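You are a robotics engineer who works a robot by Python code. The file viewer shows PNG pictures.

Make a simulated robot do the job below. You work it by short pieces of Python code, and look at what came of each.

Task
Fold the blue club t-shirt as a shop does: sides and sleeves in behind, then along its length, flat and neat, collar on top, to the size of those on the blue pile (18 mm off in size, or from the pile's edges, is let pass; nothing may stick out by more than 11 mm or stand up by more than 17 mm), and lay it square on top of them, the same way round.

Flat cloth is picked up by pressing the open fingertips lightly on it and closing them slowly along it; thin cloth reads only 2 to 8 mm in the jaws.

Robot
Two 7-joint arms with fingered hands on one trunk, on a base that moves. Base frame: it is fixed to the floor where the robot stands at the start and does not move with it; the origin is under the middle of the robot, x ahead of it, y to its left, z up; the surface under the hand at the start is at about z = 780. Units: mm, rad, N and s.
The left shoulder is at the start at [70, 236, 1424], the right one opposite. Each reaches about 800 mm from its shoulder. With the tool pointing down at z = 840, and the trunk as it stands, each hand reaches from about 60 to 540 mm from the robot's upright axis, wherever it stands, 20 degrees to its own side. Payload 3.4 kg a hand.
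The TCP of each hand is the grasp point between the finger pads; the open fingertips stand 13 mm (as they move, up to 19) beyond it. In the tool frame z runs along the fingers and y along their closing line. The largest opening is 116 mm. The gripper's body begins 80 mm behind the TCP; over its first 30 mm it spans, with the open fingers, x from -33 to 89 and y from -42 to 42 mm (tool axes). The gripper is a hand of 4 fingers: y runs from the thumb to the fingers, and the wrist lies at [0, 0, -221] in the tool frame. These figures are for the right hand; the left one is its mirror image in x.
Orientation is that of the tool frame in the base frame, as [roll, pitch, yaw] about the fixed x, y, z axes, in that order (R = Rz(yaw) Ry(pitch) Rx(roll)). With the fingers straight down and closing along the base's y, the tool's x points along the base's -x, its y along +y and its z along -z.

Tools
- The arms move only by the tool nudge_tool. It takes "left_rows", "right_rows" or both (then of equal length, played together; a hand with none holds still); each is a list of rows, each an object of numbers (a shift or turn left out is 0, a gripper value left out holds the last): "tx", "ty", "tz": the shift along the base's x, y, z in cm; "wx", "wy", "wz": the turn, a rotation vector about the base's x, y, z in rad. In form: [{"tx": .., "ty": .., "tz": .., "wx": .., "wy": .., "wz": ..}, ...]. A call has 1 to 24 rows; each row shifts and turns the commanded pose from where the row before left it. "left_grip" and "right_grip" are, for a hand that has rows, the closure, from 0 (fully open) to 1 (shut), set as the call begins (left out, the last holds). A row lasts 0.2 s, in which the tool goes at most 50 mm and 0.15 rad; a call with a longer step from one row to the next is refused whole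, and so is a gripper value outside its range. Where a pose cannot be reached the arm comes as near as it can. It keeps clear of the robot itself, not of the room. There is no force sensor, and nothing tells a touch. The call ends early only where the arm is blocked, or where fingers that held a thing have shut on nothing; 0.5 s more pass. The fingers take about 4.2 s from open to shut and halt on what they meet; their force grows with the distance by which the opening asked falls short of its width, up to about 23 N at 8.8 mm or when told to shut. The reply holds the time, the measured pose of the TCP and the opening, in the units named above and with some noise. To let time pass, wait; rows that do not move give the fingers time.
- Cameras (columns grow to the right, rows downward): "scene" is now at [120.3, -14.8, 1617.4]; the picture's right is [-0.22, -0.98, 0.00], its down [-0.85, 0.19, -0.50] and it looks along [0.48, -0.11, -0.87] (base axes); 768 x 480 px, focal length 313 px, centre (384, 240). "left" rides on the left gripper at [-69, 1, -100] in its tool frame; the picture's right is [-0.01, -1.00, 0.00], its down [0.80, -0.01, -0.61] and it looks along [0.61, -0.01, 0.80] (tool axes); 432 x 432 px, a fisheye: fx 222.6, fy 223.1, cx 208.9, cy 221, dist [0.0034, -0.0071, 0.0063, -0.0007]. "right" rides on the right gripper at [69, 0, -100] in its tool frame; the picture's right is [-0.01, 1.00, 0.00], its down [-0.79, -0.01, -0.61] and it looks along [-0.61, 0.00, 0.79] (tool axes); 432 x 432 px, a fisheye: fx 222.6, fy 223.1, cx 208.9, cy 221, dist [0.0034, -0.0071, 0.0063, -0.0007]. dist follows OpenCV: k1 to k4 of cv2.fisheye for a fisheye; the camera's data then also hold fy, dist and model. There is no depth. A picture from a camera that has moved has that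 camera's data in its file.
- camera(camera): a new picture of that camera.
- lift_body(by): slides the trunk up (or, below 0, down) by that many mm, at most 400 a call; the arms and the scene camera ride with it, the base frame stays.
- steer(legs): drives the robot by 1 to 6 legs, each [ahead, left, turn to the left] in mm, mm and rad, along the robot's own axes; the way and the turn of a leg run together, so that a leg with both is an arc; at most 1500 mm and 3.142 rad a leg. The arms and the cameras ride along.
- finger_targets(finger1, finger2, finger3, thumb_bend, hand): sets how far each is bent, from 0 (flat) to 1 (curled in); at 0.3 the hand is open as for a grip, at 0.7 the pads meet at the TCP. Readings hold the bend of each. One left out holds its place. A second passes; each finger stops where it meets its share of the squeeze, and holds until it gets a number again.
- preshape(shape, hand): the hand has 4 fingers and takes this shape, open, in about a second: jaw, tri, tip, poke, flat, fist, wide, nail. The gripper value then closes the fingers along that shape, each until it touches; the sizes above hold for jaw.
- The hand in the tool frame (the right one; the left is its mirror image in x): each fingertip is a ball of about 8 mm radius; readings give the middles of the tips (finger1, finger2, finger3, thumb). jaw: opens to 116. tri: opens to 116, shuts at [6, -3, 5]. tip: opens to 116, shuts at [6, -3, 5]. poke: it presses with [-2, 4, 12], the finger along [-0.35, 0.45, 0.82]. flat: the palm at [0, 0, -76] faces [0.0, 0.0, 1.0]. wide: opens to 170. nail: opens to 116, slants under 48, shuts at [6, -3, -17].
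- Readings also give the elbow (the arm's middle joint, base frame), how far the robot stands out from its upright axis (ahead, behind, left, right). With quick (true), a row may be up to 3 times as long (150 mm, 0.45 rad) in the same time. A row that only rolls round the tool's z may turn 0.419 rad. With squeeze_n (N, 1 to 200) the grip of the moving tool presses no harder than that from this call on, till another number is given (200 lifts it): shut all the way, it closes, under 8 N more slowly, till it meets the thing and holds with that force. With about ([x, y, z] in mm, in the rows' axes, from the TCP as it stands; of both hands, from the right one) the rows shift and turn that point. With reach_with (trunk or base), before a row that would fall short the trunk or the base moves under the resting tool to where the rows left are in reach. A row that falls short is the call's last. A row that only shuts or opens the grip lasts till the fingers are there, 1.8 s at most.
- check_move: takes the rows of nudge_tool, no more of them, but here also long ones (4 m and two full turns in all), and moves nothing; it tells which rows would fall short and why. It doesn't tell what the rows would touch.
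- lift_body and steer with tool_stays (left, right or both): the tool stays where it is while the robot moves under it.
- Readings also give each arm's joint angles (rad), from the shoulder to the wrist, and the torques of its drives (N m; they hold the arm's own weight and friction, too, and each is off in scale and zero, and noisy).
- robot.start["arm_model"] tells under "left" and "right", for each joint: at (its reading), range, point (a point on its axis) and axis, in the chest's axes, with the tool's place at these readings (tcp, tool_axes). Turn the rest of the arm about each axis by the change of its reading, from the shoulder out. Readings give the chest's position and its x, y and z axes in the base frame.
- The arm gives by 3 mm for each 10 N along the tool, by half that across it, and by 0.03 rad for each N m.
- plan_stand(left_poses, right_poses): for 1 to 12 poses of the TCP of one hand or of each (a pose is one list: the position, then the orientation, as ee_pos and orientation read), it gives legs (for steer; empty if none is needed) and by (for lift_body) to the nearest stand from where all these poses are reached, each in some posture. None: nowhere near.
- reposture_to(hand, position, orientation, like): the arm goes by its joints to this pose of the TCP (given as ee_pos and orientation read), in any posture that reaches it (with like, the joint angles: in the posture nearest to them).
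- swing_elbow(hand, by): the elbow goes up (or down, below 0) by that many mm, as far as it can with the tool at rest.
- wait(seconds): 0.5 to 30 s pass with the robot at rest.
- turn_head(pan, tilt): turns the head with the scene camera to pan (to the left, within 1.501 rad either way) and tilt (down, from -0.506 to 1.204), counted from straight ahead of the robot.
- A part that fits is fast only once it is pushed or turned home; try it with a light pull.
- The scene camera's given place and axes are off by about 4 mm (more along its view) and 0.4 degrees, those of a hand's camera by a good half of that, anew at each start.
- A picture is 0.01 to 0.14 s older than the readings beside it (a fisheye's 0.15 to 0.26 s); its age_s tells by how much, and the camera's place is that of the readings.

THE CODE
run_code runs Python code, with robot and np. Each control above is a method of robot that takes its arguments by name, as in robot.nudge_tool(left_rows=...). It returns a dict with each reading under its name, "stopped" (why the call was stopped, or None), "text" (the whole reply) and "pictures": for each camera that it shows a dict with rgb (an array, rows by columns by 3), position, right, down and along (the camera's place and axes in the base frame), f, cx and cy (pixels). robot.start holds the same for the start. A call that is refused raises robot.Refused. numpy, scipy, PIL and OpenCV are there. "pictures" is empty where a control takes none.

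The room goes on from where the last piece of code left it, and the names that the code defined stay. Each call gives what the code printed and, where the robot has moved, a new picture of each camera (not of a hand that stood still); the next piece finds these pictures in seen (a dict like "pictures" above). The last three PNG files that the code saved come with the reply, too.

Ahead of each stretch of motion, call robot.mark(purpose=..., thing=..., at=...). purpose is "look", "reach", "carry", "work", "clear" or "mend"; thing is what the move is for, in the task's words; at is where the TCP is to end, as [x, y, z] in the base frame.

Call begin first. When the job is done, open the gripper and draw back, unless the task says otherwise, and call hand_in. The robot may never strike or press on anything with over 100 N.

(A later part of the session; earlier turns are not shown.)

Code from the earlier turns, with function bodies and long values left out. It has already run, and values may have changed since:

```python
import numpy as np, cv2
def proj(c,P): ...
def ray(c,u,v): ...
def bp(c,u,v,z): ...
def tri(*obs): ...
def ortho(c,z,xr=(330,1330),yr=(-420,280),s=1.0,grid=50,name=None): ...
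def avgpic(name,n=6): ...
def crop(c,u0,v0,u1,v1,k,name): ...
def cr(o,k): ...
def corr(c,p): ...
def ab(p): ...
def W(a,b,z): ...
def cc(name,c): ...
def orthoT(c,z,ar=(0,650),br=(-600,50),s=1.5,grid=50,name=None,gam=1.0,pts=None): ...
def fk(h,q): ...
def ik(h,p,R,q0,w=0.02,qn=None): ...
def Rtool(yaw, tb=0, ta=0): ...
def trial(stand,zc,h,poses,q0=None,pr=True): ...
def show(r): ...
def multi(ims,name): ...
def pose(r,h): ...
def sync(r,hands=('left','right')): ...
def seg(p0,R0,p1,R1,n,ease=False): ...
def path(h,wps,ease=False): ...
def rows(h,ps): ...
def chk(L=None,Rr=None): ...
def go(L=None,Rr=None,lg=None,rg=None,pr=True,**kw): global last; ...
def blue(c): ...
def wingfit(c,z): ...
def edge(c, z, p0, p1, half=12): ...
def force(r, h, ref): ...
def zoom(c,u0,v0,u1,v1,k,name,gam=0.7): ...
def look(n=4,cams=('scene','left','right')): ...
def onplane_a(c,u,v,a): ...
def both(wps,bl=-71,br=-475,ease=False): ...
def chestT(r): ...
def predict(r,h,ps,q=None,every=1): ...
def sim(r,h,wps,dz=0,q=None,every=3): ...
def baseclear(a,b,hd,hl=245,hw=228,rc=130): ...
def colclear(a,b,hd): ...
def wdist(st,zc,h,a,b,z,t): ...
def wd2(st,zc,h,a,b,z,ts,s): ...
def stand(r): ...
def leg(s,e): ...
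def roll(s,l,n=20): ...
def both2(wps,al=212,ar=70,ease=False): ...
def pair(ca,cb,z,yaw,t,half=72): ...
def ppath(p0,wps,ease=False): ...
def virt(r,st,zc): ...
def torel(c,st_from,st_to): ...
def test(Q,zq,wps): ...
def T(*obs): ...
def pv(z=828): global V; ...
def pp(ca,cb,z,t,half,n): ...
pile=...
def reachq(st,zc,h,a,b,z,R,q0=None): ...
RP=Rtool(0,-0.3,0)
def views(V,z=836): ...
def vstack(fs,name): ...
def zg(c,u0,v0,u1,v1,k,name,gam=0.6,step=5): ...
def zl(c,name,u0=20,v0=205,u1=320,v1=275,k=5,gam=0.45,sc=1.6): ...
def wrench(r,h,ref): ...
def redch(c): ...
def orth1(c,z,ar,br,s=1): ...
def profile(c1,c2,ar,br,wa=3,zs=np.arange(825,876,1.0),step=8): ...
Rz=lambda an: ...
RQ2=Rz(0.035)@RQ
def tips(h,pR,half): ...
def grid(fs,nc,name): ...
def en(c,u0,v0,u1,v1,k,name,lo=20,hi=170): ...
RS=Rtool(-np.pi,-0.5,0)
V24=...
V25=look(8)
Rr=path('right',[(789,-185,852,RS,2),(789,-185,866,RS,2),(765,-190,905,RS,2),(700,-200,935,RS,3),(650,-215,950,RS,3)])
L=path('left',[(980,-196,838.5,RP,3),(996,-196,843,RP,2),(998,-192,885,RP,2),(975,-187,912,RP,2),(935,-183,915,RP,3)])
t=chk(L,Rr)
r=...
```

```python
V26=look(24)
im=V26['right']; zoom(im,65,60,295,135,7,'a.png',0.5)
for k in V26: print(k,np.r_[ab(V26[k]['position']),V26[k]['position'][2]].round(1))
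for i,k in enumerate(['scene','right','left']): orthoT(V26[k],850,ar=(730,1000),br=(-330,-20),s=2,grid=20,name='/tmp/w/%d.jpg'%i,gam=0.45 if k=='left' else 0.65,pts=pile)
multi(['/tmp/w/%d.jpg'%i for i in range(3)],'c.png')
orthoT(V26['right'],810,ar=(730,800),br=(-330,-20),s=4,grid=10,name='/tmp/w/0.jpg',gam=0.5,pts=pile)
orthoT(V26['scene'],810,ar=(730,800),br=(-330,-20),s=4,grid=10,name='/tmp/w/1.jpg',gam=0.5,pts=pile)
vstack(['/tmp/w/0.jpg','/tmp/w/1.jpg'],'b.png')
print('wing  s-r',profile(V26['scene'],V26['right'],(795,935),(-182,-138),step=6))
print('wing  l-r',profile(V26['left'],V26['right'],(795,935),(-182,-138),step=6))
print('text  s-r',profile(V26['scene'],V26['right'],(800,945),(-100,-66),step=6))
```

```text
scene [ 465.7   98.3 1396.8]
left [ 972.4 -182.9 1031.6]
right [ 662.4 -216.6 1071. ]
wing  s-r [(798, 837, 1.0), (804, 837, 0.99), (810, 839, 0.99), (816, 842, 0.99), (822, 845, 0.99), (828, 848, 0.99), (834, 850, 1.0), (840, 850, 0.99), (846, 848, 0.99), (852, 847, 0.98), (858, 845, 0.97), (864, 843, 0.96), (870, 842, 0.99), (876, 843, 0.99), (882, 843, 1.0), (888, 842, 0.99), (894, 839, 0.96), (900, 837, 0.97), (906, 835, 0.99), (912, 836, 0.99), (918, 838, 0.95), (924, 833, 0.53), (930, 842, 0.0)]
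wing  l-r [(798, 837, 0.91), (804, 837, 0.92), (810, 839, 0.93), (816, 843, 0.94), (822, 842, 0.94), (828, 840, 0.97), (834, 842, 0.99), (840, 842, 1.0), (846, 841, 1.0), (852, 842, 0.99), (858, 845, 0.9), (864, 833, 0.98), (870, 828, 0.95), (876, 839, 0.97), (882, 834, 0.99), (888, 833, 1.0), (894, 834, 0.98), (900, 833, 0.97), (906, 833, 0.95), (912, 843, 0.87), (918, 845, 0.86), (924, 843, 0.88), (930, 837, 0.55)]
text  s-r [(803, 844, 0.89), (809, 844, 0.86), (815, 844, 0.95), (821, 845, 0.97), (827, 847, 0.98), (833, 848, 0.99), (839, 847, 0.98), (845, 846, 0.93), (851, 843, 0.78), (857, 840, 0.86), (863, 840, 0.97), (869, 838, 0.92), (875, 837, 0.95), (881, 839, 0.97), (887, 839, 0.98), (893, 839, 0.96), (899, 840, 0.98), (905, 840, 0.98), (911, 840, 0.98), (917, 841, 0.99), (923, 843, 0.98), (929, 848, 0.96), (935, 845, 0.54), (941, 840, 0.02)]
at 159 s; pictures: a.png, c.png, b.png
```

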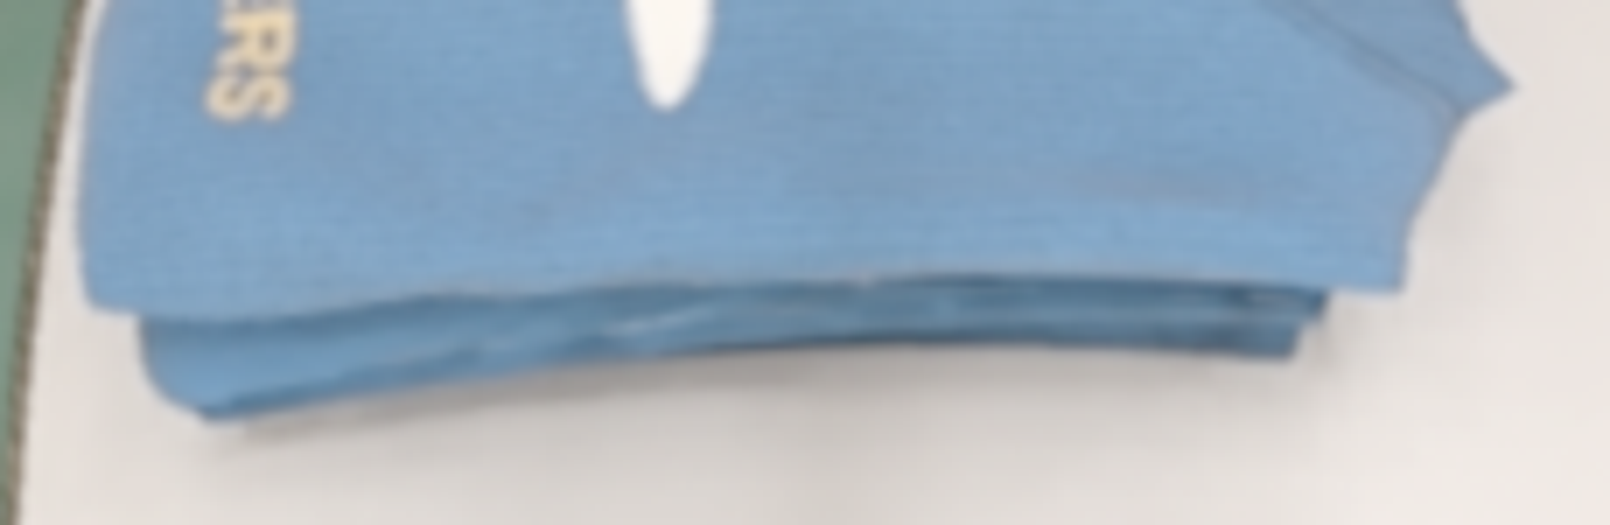

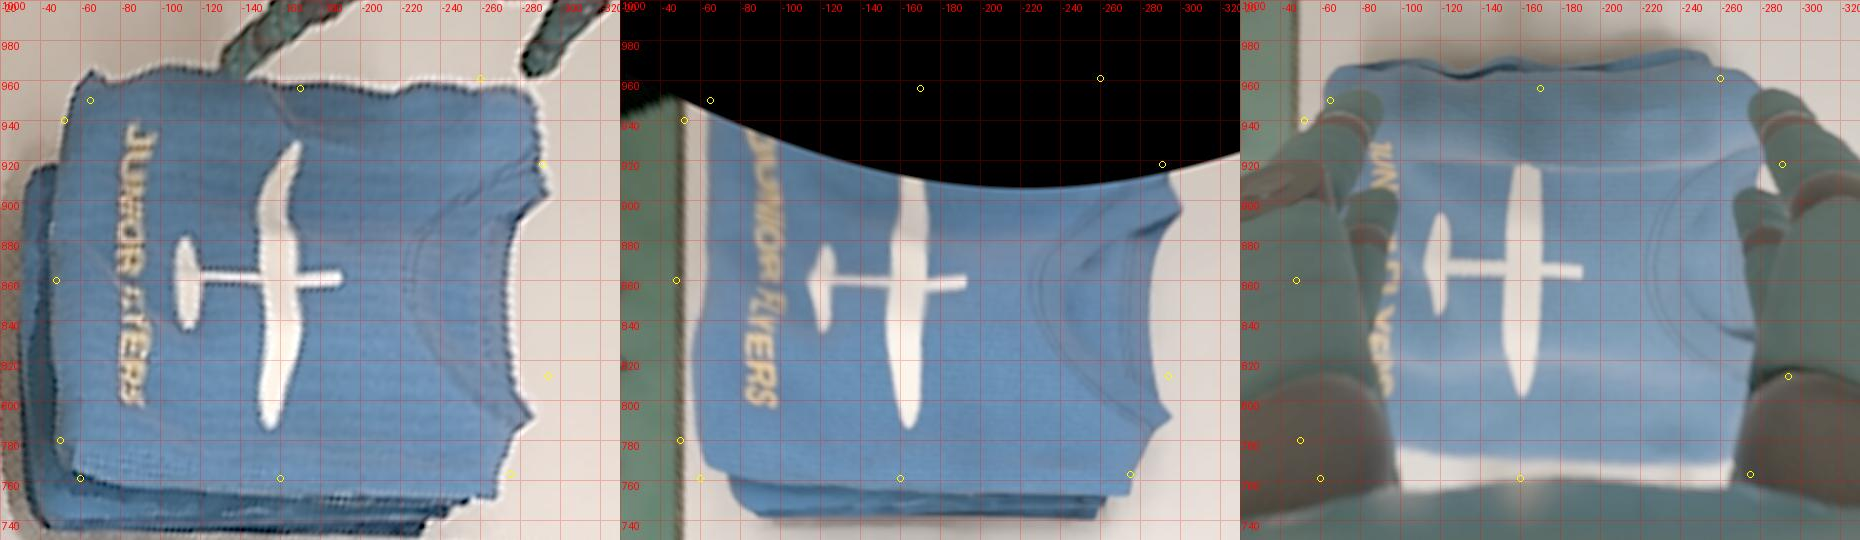

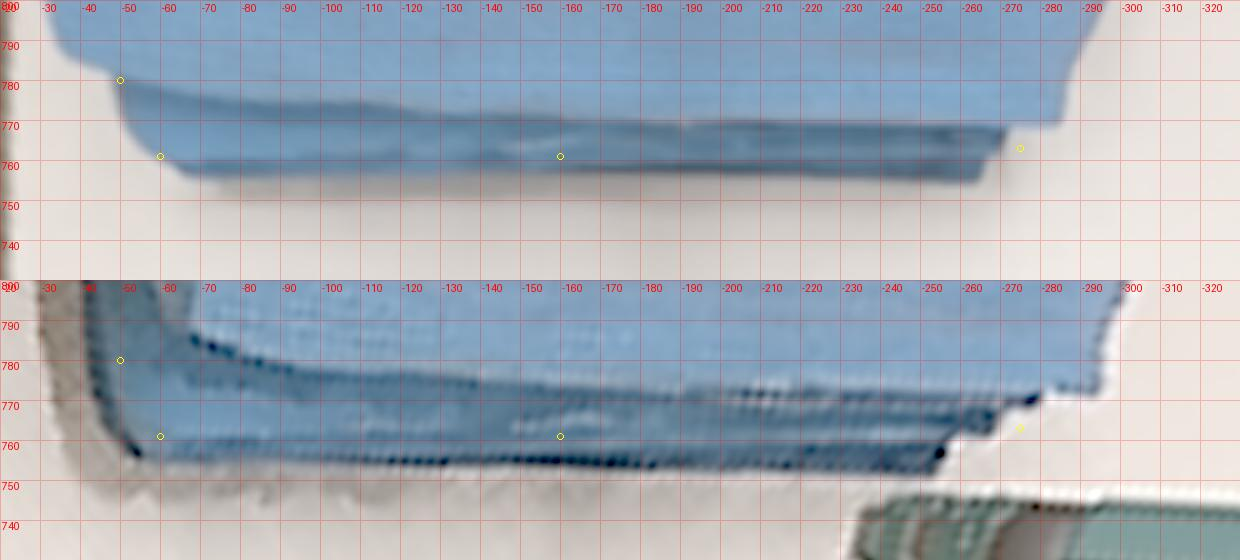

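```python
RP4=Rtool(0,-0.4,0)
robot.mark(purpose='work',thing='blue club t-shirt: smooth the ridge flat',at=[float(x) for x in W(940,-252,859)])
L=path('left',[(922,-150,897,RP4,5),(921,-138,880,RP4,3),(934,-138,860,RP4,3)])
L2=seg(*L[-1],W(936,-195,859),RP4,5)+seg(W(936,-195,859),RP4,W(941,-252,859),RP4,5)
print(tips('left',L[-1],38),tips('left',L2[-1],38)); predict(r,'left',L+L2,every=7)
t=chk(L+L2)
if 'every row is in reach' in t:
    r0=r; r=go(L,None,lg=0.48); print(wrench(r,'left',r0))
    V27=look(8); views(V27)
    orthoT(V27['left'],836,ar=(730,1000),br=(-330,-20),s=3,grid=20,name='d.png',gam=0.42,pts=pile)
```

```text
[array([ 918.4, -100. ,  848. ]), array([ 918.4, -176. ,  848. ]), array([ 953.4, -100. ,  862.8]), array([ 953.4, -176. ,  862.8])] [array([ 925.4, -214. ,  847. ]), array([ 925.4, -290. ,  847. ]), array([ 960.4, -214. ,  861.8]), array([ 960.4, -290. ,  861.8])]
left [ 921. -142.] 886 err 0 [ 1.27  0.79 -1.5   1.55 -2.17  1.54  0.32] elbow [891. 153.] 1141
left [ 935. -172.] 859 err 0 [ 1.25  0.66 -1.51  1.32 -2.18  1.45  0.24] elbow [875. 124.] 1130
left [ 941. -252.] 859 err 0 [ 1.29  0.26 -1.5   0.67 -2.15  1.35  0.01] elbow [804.  41.] 1131
every row is in reach
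left fingertips at the last pose, as now bent (base frame): [[1381.0, 161.0, 861.0], [1346.0, 156.0, 847.0], [1364.0, 25.0, 847.0], [1399.0, 30.0, 861.0]]
left ab [ 934.6 -139.1] z 860.5 rpy [3.14, 0.398, -3.005] open 59.2 elbow [890. 158.] 1134.0 q [1.225, 0.799, -1.513, 1.517, -2.194, 1.477, 0.3] tq [11.3, 1.39, 6.02, 0.62, -0.43, 0.0, 0.02]
right ab [ 649.9 -214.6] z 950.5 rpy [-3.142, -0.501, 0.136] open 90.1 elbow [ 239. -244.] 1163.0 q [1.408, 0.541, -1.566, 1.817, 1.302, -1.037, 1.805] tq [12.4, 0.52, 7.44, 0.96, -0.23, 0.48, 0.12]
base [402.4 198.3] -1.072 chest [774.4, 464.5, 1203.5] out [620.0, 260.0, 480.0, 410.0] t 161.8 stopped None
  left meas-cmd [ 0.6 -1.1  0.5] [ 0.001  0.002 -0.001] tips [[-18.6, 38.5, 3.8], [19.0, 37.7, 4.3], [18.6, -37.8, 5.0], [-18.5, -38.4, 4.3]]
  right meas-cmd [-0.1  0.4  0.5] [-0.    -0.001 -0.002] tips [[18.6, 53.0, 4.9], [-19.0, 52.8, 5.9], [-19.2, -52.0, 5.3], [19.1, -52.5, 5.4]]
[-0.6 -1.2  3. ]
at 162 s; pictures: scene, left, b.png, a.png, d.png
```

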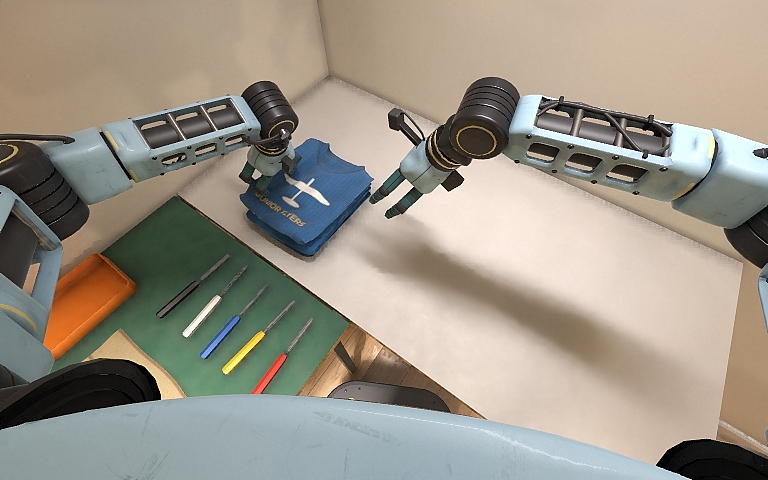

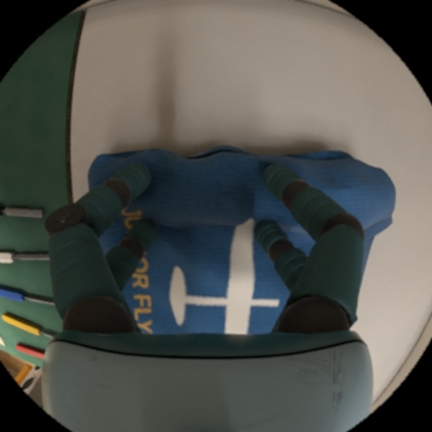

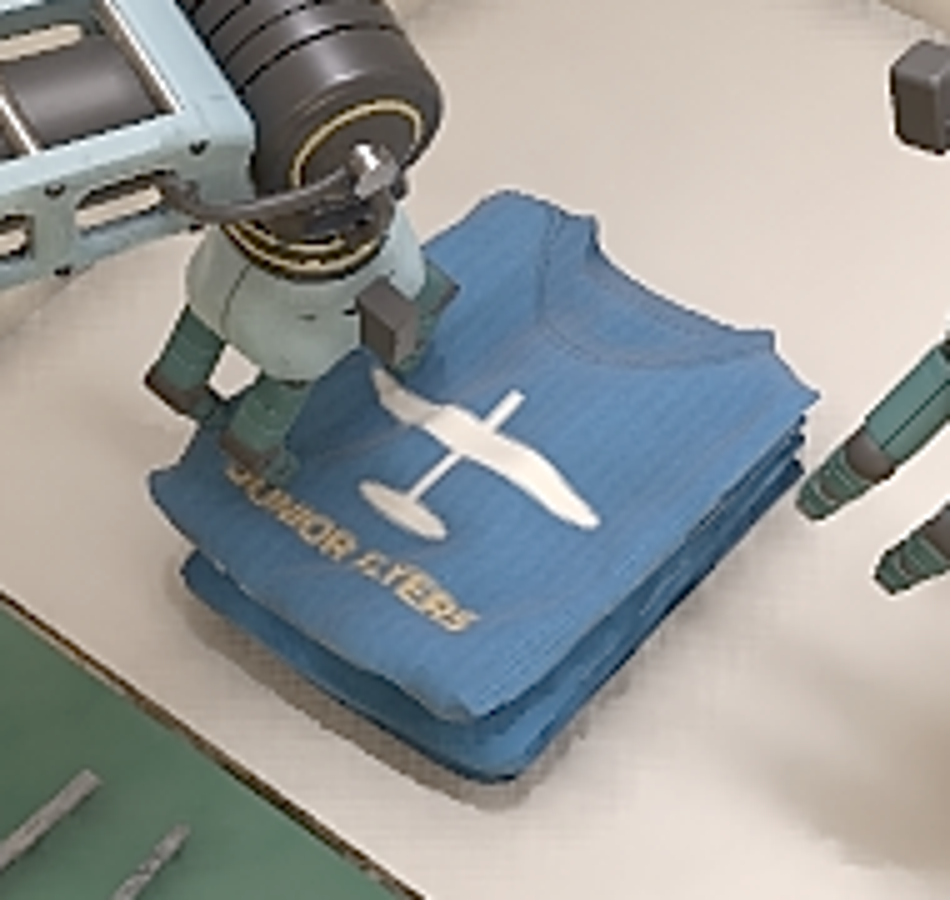

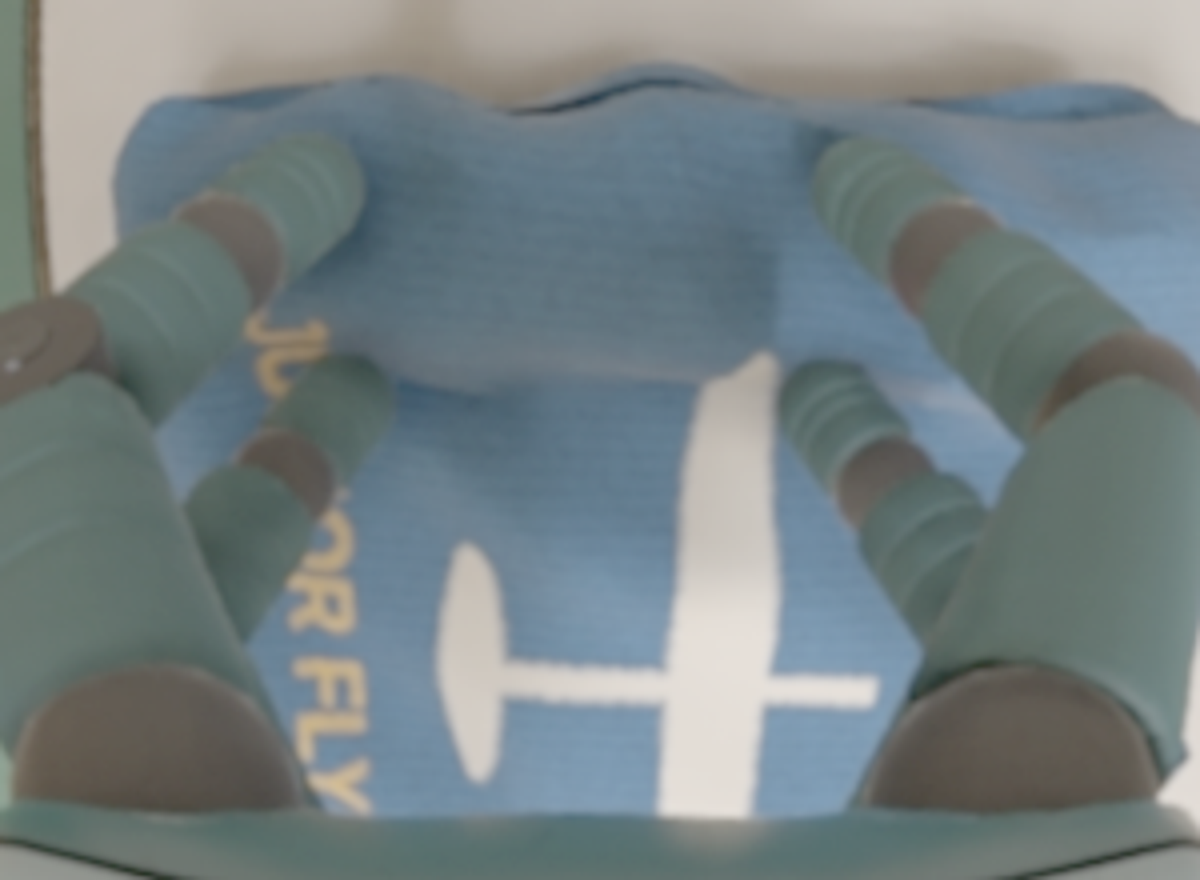

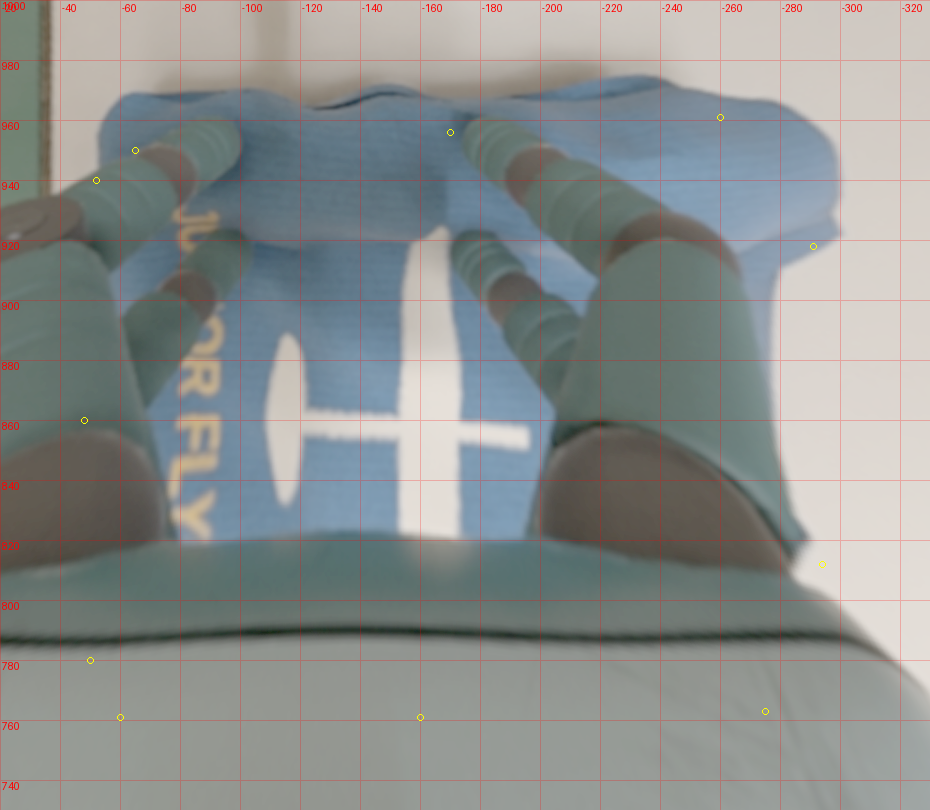

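```python
L=path('left',[(942,-138,855,RP4,2),(940,-145,880,RP4,2),(938,-172,886,RP4,2),(940,-177,874,RP4,1),(947,-177,855,RP4,3),
               (944,-184,880,RP4,2),(940,-211,886,RP4,2),(942,-216,874,RP4,1),(949,-216,855,RP4,3),(947,-214,880,RP4,2),(935,-184,915,RP,3)])
print(len(L)); t=chk(L)
if 'every row is in reach' in t:
    r0=r; r=go(L,None)
    V28=look(16); views(V28)
    orthoT(V28['left'],836,ar=(730,1000),br=(-330,-20),s=3,grid=20,name='d.png',gam=0.42,pts=pile)
    print('wing  s-l',profile(V28['scene'],V28['left'],(795,945),(-182,-138),step=6))
```

```text
23
every row is in reach
left fingertips at the last pose, as now bent (base frame): [[1369.0, 200.0, 917.0], [1333.0, 195.0, 905.0], [1344.0, 119.0, 905.0], [1379.0, 124.0, 917.0]]
left ab [ 935.5 -185.2] z 915.8 rpy [3.14, 0.302, -3.007] open 59.4 elbow [878. 122.] 1151.0 q [1.325, 0.674, -1.422, 1.304, -2.054, 1.553, 0.136] tq [13.63, 0.39, 6.2, 0.81, -0.22, 0.08, -0.01]
right ab [ 649.7 -214.6] z 950.5 rpy [-3.142, -0.501, 0.136] open 90.1 elbow [ 239. -244.] 1163.0 q [1.408, 0.541, -1.566, 1.817, 1.302, -1.037, 1.805] tq [12.73, -0.15, 7.43, 0.77, -0.27, 0.44, 0.13]
base [402.4 198.3] -1.072 chest [774.3, 464.4, 1203.5] out [660.0, 260.0, 450.0, 410.0] t 167.0 stopped None
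  left meas-cmd [ 0.5 -1.2  0.8] [ 0.002 -0.002 -0.003] tips [[-18.6, 38.5, 3.8], [19.0, 37.7, 4.3], [19.4, -37.8, 3.8], [-18.5, -38.4, 4.3]]
  right meas-cmd [-0.3  0.4  0.5] [-0.    -0.001 -0.002] tips [[18.6, 53.0, 4.9], [-19.0, 52.8, 5.9], [-19.2, -52.0, 5.3], [19.1, -52.5, 5.4]]
wing  s-l [(798, 844, 0.99), (804, 844, 1.0), (810, 845, 1.0), (816, 847, 0.99), (822, 851, 0.99), (828, 853, 0.99), (834, 854, 1.0), (840, 854, 0.99), (846, 852, 0.99), (852, 850, 0.99), (858, 848, 0.98), (864, 848, 0.91), (870, 846, 0.93), (876, 847, 0.99), (882, 847, 0.99), (888, 846, 0.97), (894, 843, 0.97), (900, 841, 0.99), (906, 839, 0.99), (912, 841, 0.99), (918, 845, 0.98), (924, 851, 0.98), (930, 852, 0.97), (936, 852, 0.75)]
at 167 s; pictures: scene, left, b.png, a.png, d.png
```

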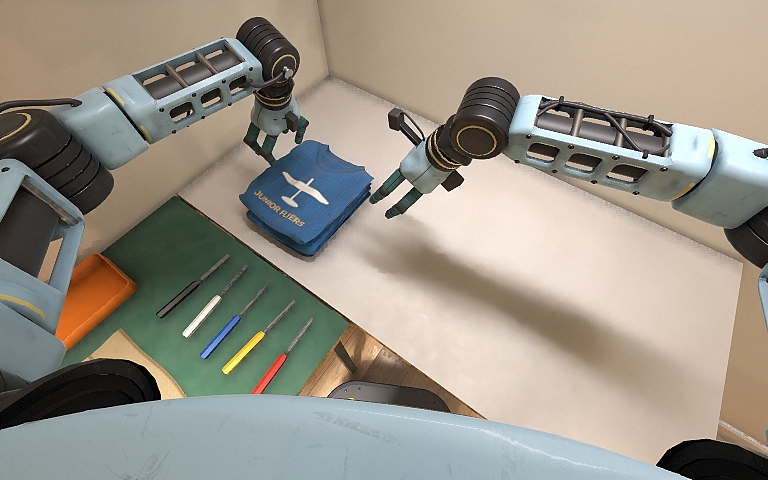

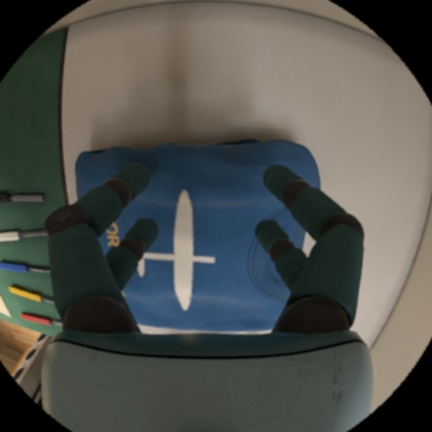

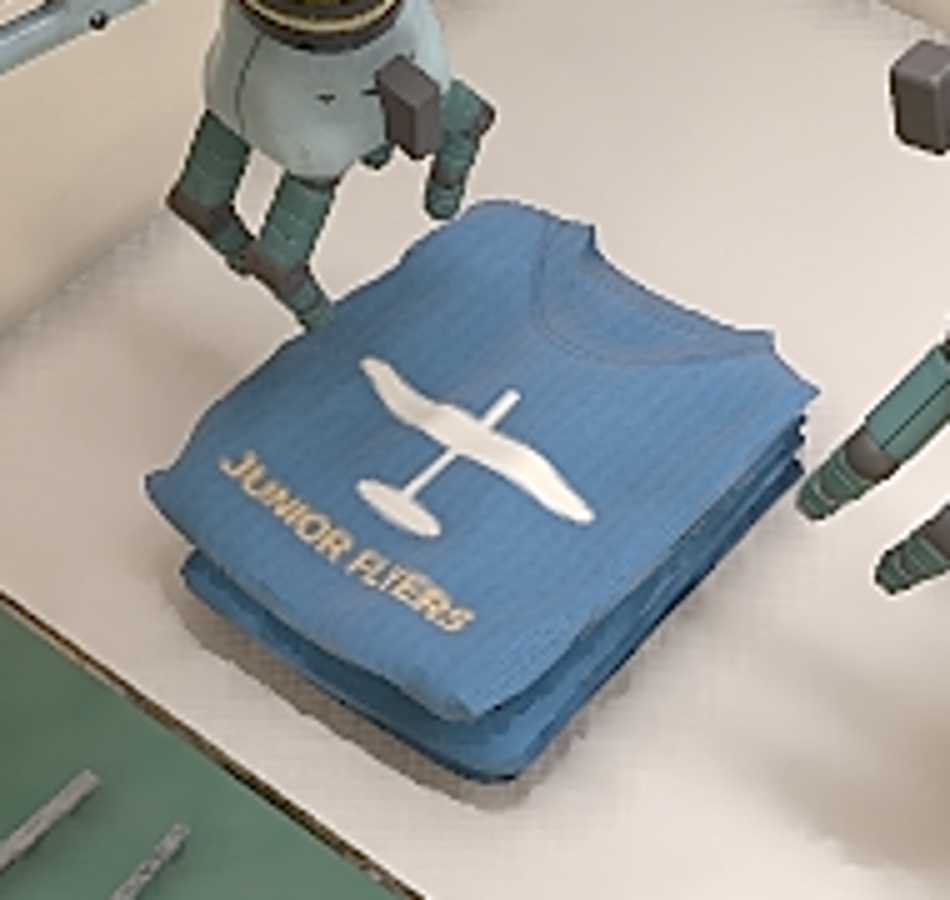

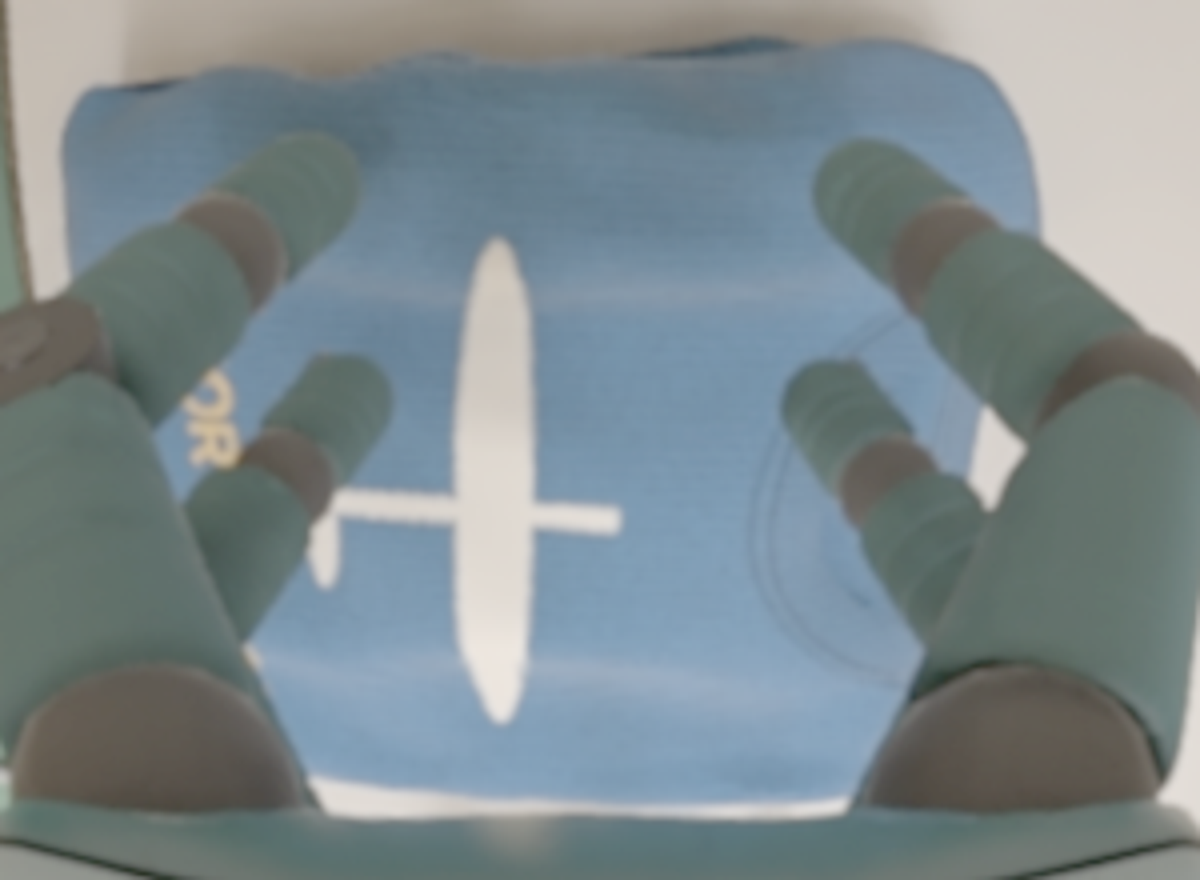

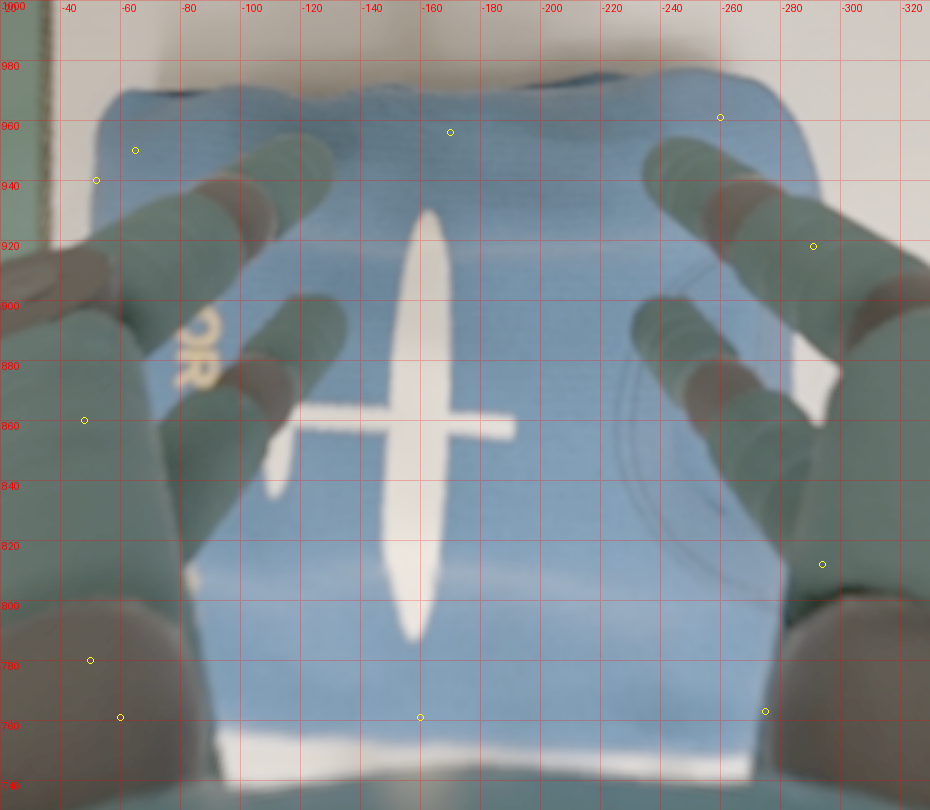

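```python
V28=look(24)
for k in V28: print(k,np.r_[ab(V28[k]['position']),V28[k]['position'][2]].round(1))
for i,k in enumerate(['scene','right','left']): orthoT(V28[k],840,ar=(730,1000),br=(-330,-20),s=2,grid=20,name='/tmp/w/%d.jpg'%i,gam=0.45 if k=='left' else 0.65,pts=pile)
multi(['/tmp/w/%d.jpg'%i for i in range(3)],'c.png')
print('wing  s-r',profile(V28['scene'],V28['right'],(795,935),(-182,-138),step=6))
print('wing  s-l',profile(V28['scene'],V28['left'],(795,945),(-182,-138),step=6))
print('text  s-r',profile(V28['scene'],V28['right'],(800,945),(-100,-66),step=6))
zg(V28['scene'],232,130,385,265,8,'b.png',step=10)
zg(V28['right'],65,0,295,130,6,'a.png',step=10,gam=0.5)
```

```text
scene [ 465.6   98.5 1396.8]
left [ 972.4 -184.1 1032.4]
right [ 662.4 -216.2 1071.7]
wing  s-r [(798, 839, 0.99), (804, 839, 1.0), (810, 840, 0.99), (816, 841, 0.99), (822, 845, 0.99), (828, 848, 0.99), (834, 849, 1.0), (840, 849, 1.0), (846, 848, 0.99), (852, 846, 0.99), (858, 845, 0.98), (864, 843, 0.98), (870, 841, 0.96), (876, 841, 0.99), (882, 842, 1.0), (888, 842, 0.99), (894, 840, 0.98), (900, 837, 0.97), (906, 835, 0.99), (912, 834, 1.0), (918, 837, 0.99), (924, 834, 0.78), (930, 828, 0.26)]
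wing  s-l [(798, 844, 0.99), (804, 844, 1.0), (810, 845, 1.0), (816, 847, 0.99), (822, 851, 0.99), (828, 853, 0.99), (834, 854, 1.0), (840, 854, 0.99), (846, 852, 0.99), (852, 850, 0.99), (858, 848, 0.98), (864, 848, 0.91), (870, 846, 0.93), (876, 847, 0.99), (882, 847, 0.99), (888, 846, 0.97), (894, 843, 0.97), (900, 841, 0.99), (906, 839, 0.99), (912, 841, 0.99), (918, 845, 0.98), (924, 851, 0.98), (930, 852, 0.98), (936, 852, 0.76)]
text  s-r [(803, 844, 0.93), (809, 845, 0.92), (815, 844, 0.96), (821, 845, 0.97), (827, 847, 0.98), (833, 847, 0.99), (839, 845, 0.95), (845, 843, 0.96), (851, 840, 0.92), (857, 837, 0.96), (863, 836, 0.98), (869, 836, 0.99), (875, 834, 0.98), (881, 835, 0.97), (887, 835, 0.99), (893, 835, 0.98), (899, 836, 0.99), (905, 837, 0.99), (911, 838, 0.98), (917, 838, 0.98), (923, 840, 0.99), (929, 842, 0.98), (935, 843, 0.88), (941, 839, 0.26)]
at 167 s; pictures: c.png, b.png, a.png
```

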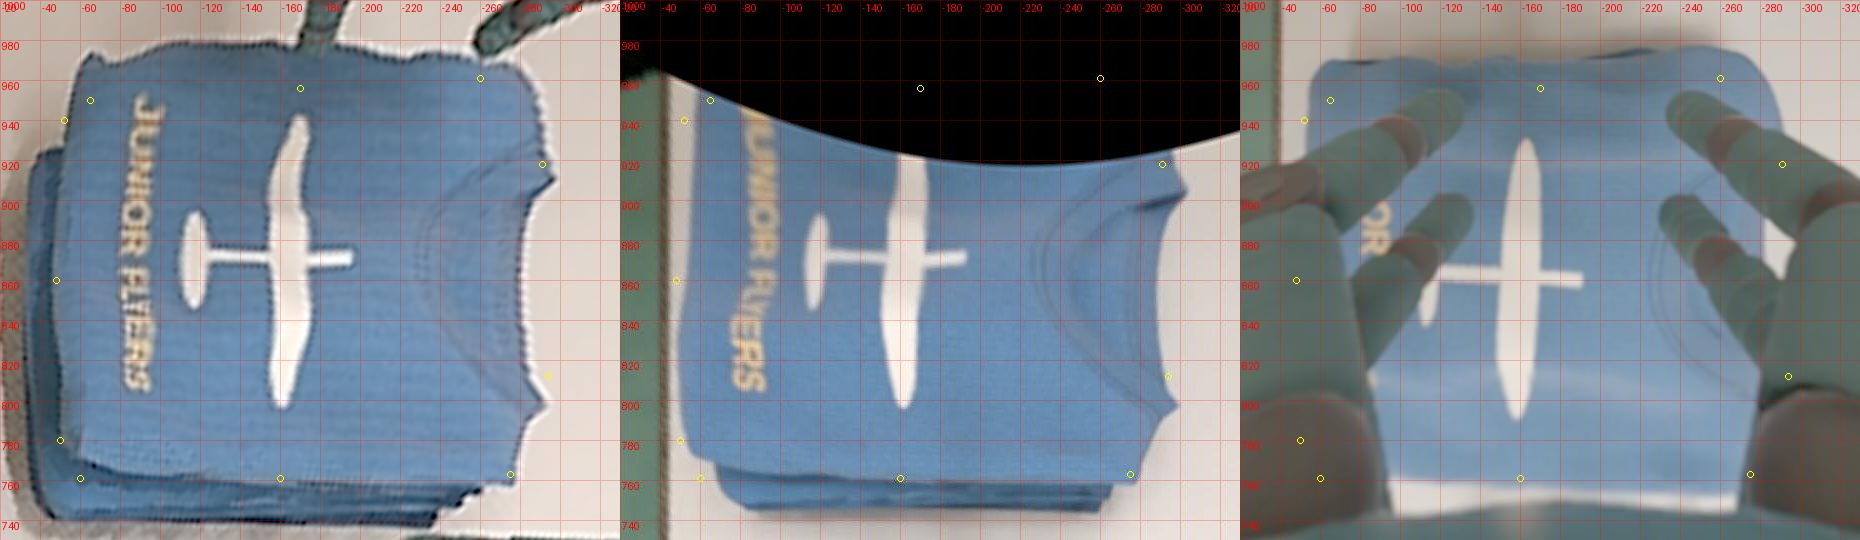

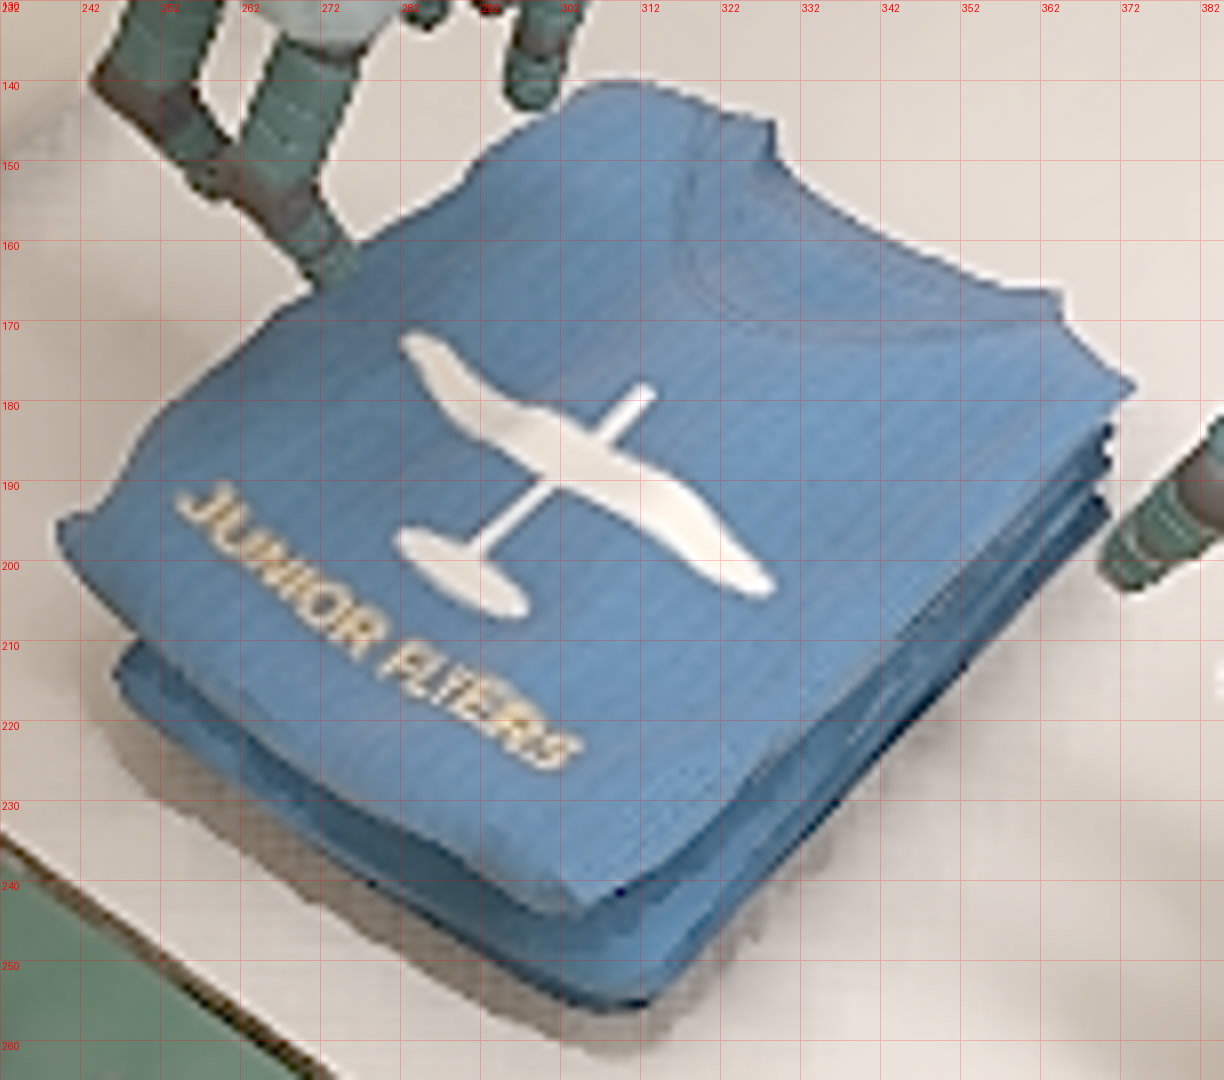

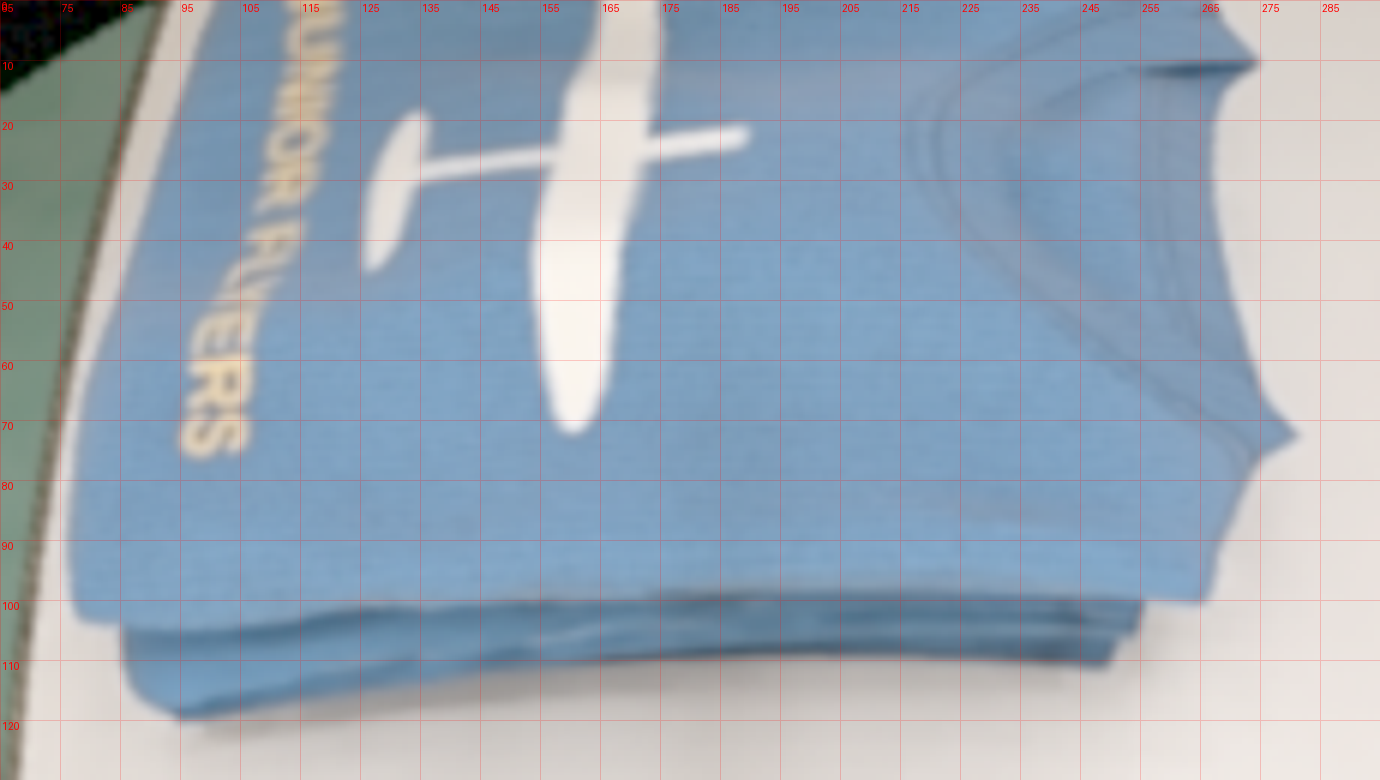

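```python
RS2=Rz(0.04)@Rtool(-np.pi,-0.45,0); RU=Rtool(0,0,-0.026)
robot.mark(purpose='work',thing='blue club t-shirt: slide it square on the pile',at=[float(x) for x in W(817,-106,840)])
Rr=path('right',[(695,-160,870,RS2,4),(715,-133,812,RS2,4),(724,-133,806.5,RS2,3)])
L=path('left',[(880,-135,905,Rtool(0,-0.12,-0.02),4),(832,-107,880,RU,3),(828,-106,843,RU,4)])
print(tips('left',L[-1],38),tips('right',Rr[-1],53)); predict(r,'left',L,every=11); predict(r,'right',Rr,every=11)
L2=seg(*L[-1],W(814,-106,839),Rz(0.04)@RU,3)
t=chk(L+L2,Rr+[Rr[-1]]*3)
```

```text
[array([809. , -68.1, 837. ]), array([ 809. , -144.1,  839. ]), array([847. , -68.1, 837. ]), array([ 847. , -144.1,  839. ])] [array([ 745.4, -185.2,  810.3]), array([741.1, -79.3, 810.3]), array([ 711.2, -186.6,  793.7]), array([707. , -80.6, 793.7])]
left [ 828. -106.] 843 err 0 [ 1.09  0.9  -1.39  1.72 -1.9   1.39  0.32] elbow [897. 191.] 1120
right [ 724. -133.] 806 err 0 [ 1.18  0.11 -1.74  1.41  1.06 -0.88  1.89] elbow [ 342. -195.] 1094
every row is in reach
left fingertips at the last pose, as now bent (base frame): [[1237.0, 260.0, 834.0], [1199.0, 254.0, 833.0], [1213.0, 179.0, 836.0], [1250.0, 186.0, 836.0]]
right fingertips at the last pose, as now bent (base frame): [[1166.0, 133.0, 810.0], [1133.0, 127.0, 794.0], [1114.0, 230.0, 794.0], [1148.0, 237.0, 810.0]]
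at 167 s; pictures: scene
```

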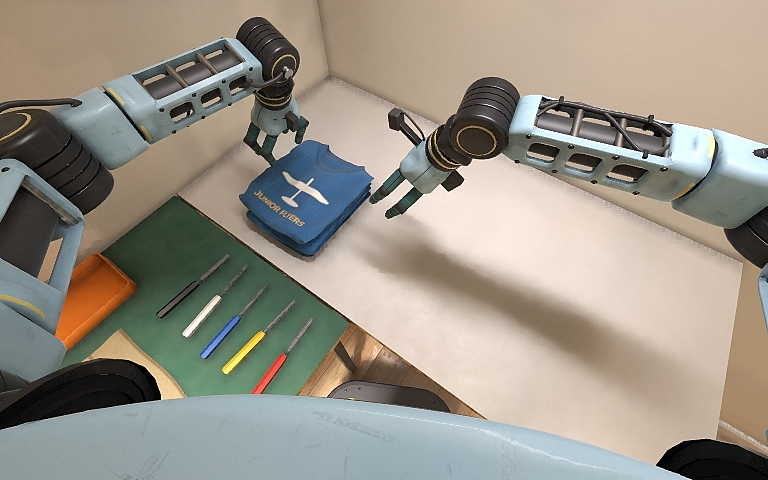

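```python
r=go(L,Rr); ref4=r
V29=look(8); views(V29)
for i,k in enumerate(['left','right']): orthoT(V29[k],833,ar=(720,920),br=(-330,-20),s=3,grid=20,name='/tmp/w/%d.jpg'%i,gam=0.45 if k=='left' else 0.65,pts=pile)
multi(['/tmp/w/%d.jpg'%i for i in range(2)],'d.png')
```

```text
left ab [ 829.4 -106.4] z 844.9 rpy [-3.115, -0.002, -3.004] open 59.5 elbow [898. 193.] 1123.0 q [1.11, 0.913, -1.407, 1.731, -1.89, 1.389, 0.332] tq [8.81, 1.51, 5.49, 1.1, -0.06, -0.18, 0.01]
right ab [ 724.2 -132.9] z 807.1 rpy [3.14, -0.45, 0.178] open 90.1 elbow [ 339. -197.] 1093.0 q [1.173, 0.12, -1.731, 1.426, 1.047, -0.888, 1.906] tq [11.64, -1.96, 6.93, 1.69, -0.24, 0.45, 0.09]
base [402.4 198.3] -1.072 chest [774.5, 465.3, 1203.5] out [540.0, 260.0, 500.0, 300.0] t 169.7 stopped None
  left meas-cmd [ 1.4 -0.4  1.9] [-0.001  0.002 -0.   ] tips [[-18.6, 38.5, 3.8], [19.0, 37.7, 4.3], [19.4, -37.8, 3.8], [-18.5, -38.4, 4.3]]
  right meas-cmd [0.2 0.1 0.6] [-0.001 -0.    -0.001] tips [[18.6, 53.0, 4.9], [-19.0, 52.8, 5.9], [-19.2, -52.0, 5.3], [19.1, -52.5, 5.4]]
at 174 s; pictures: scene, right, left, b.png, a.png, d.png
```

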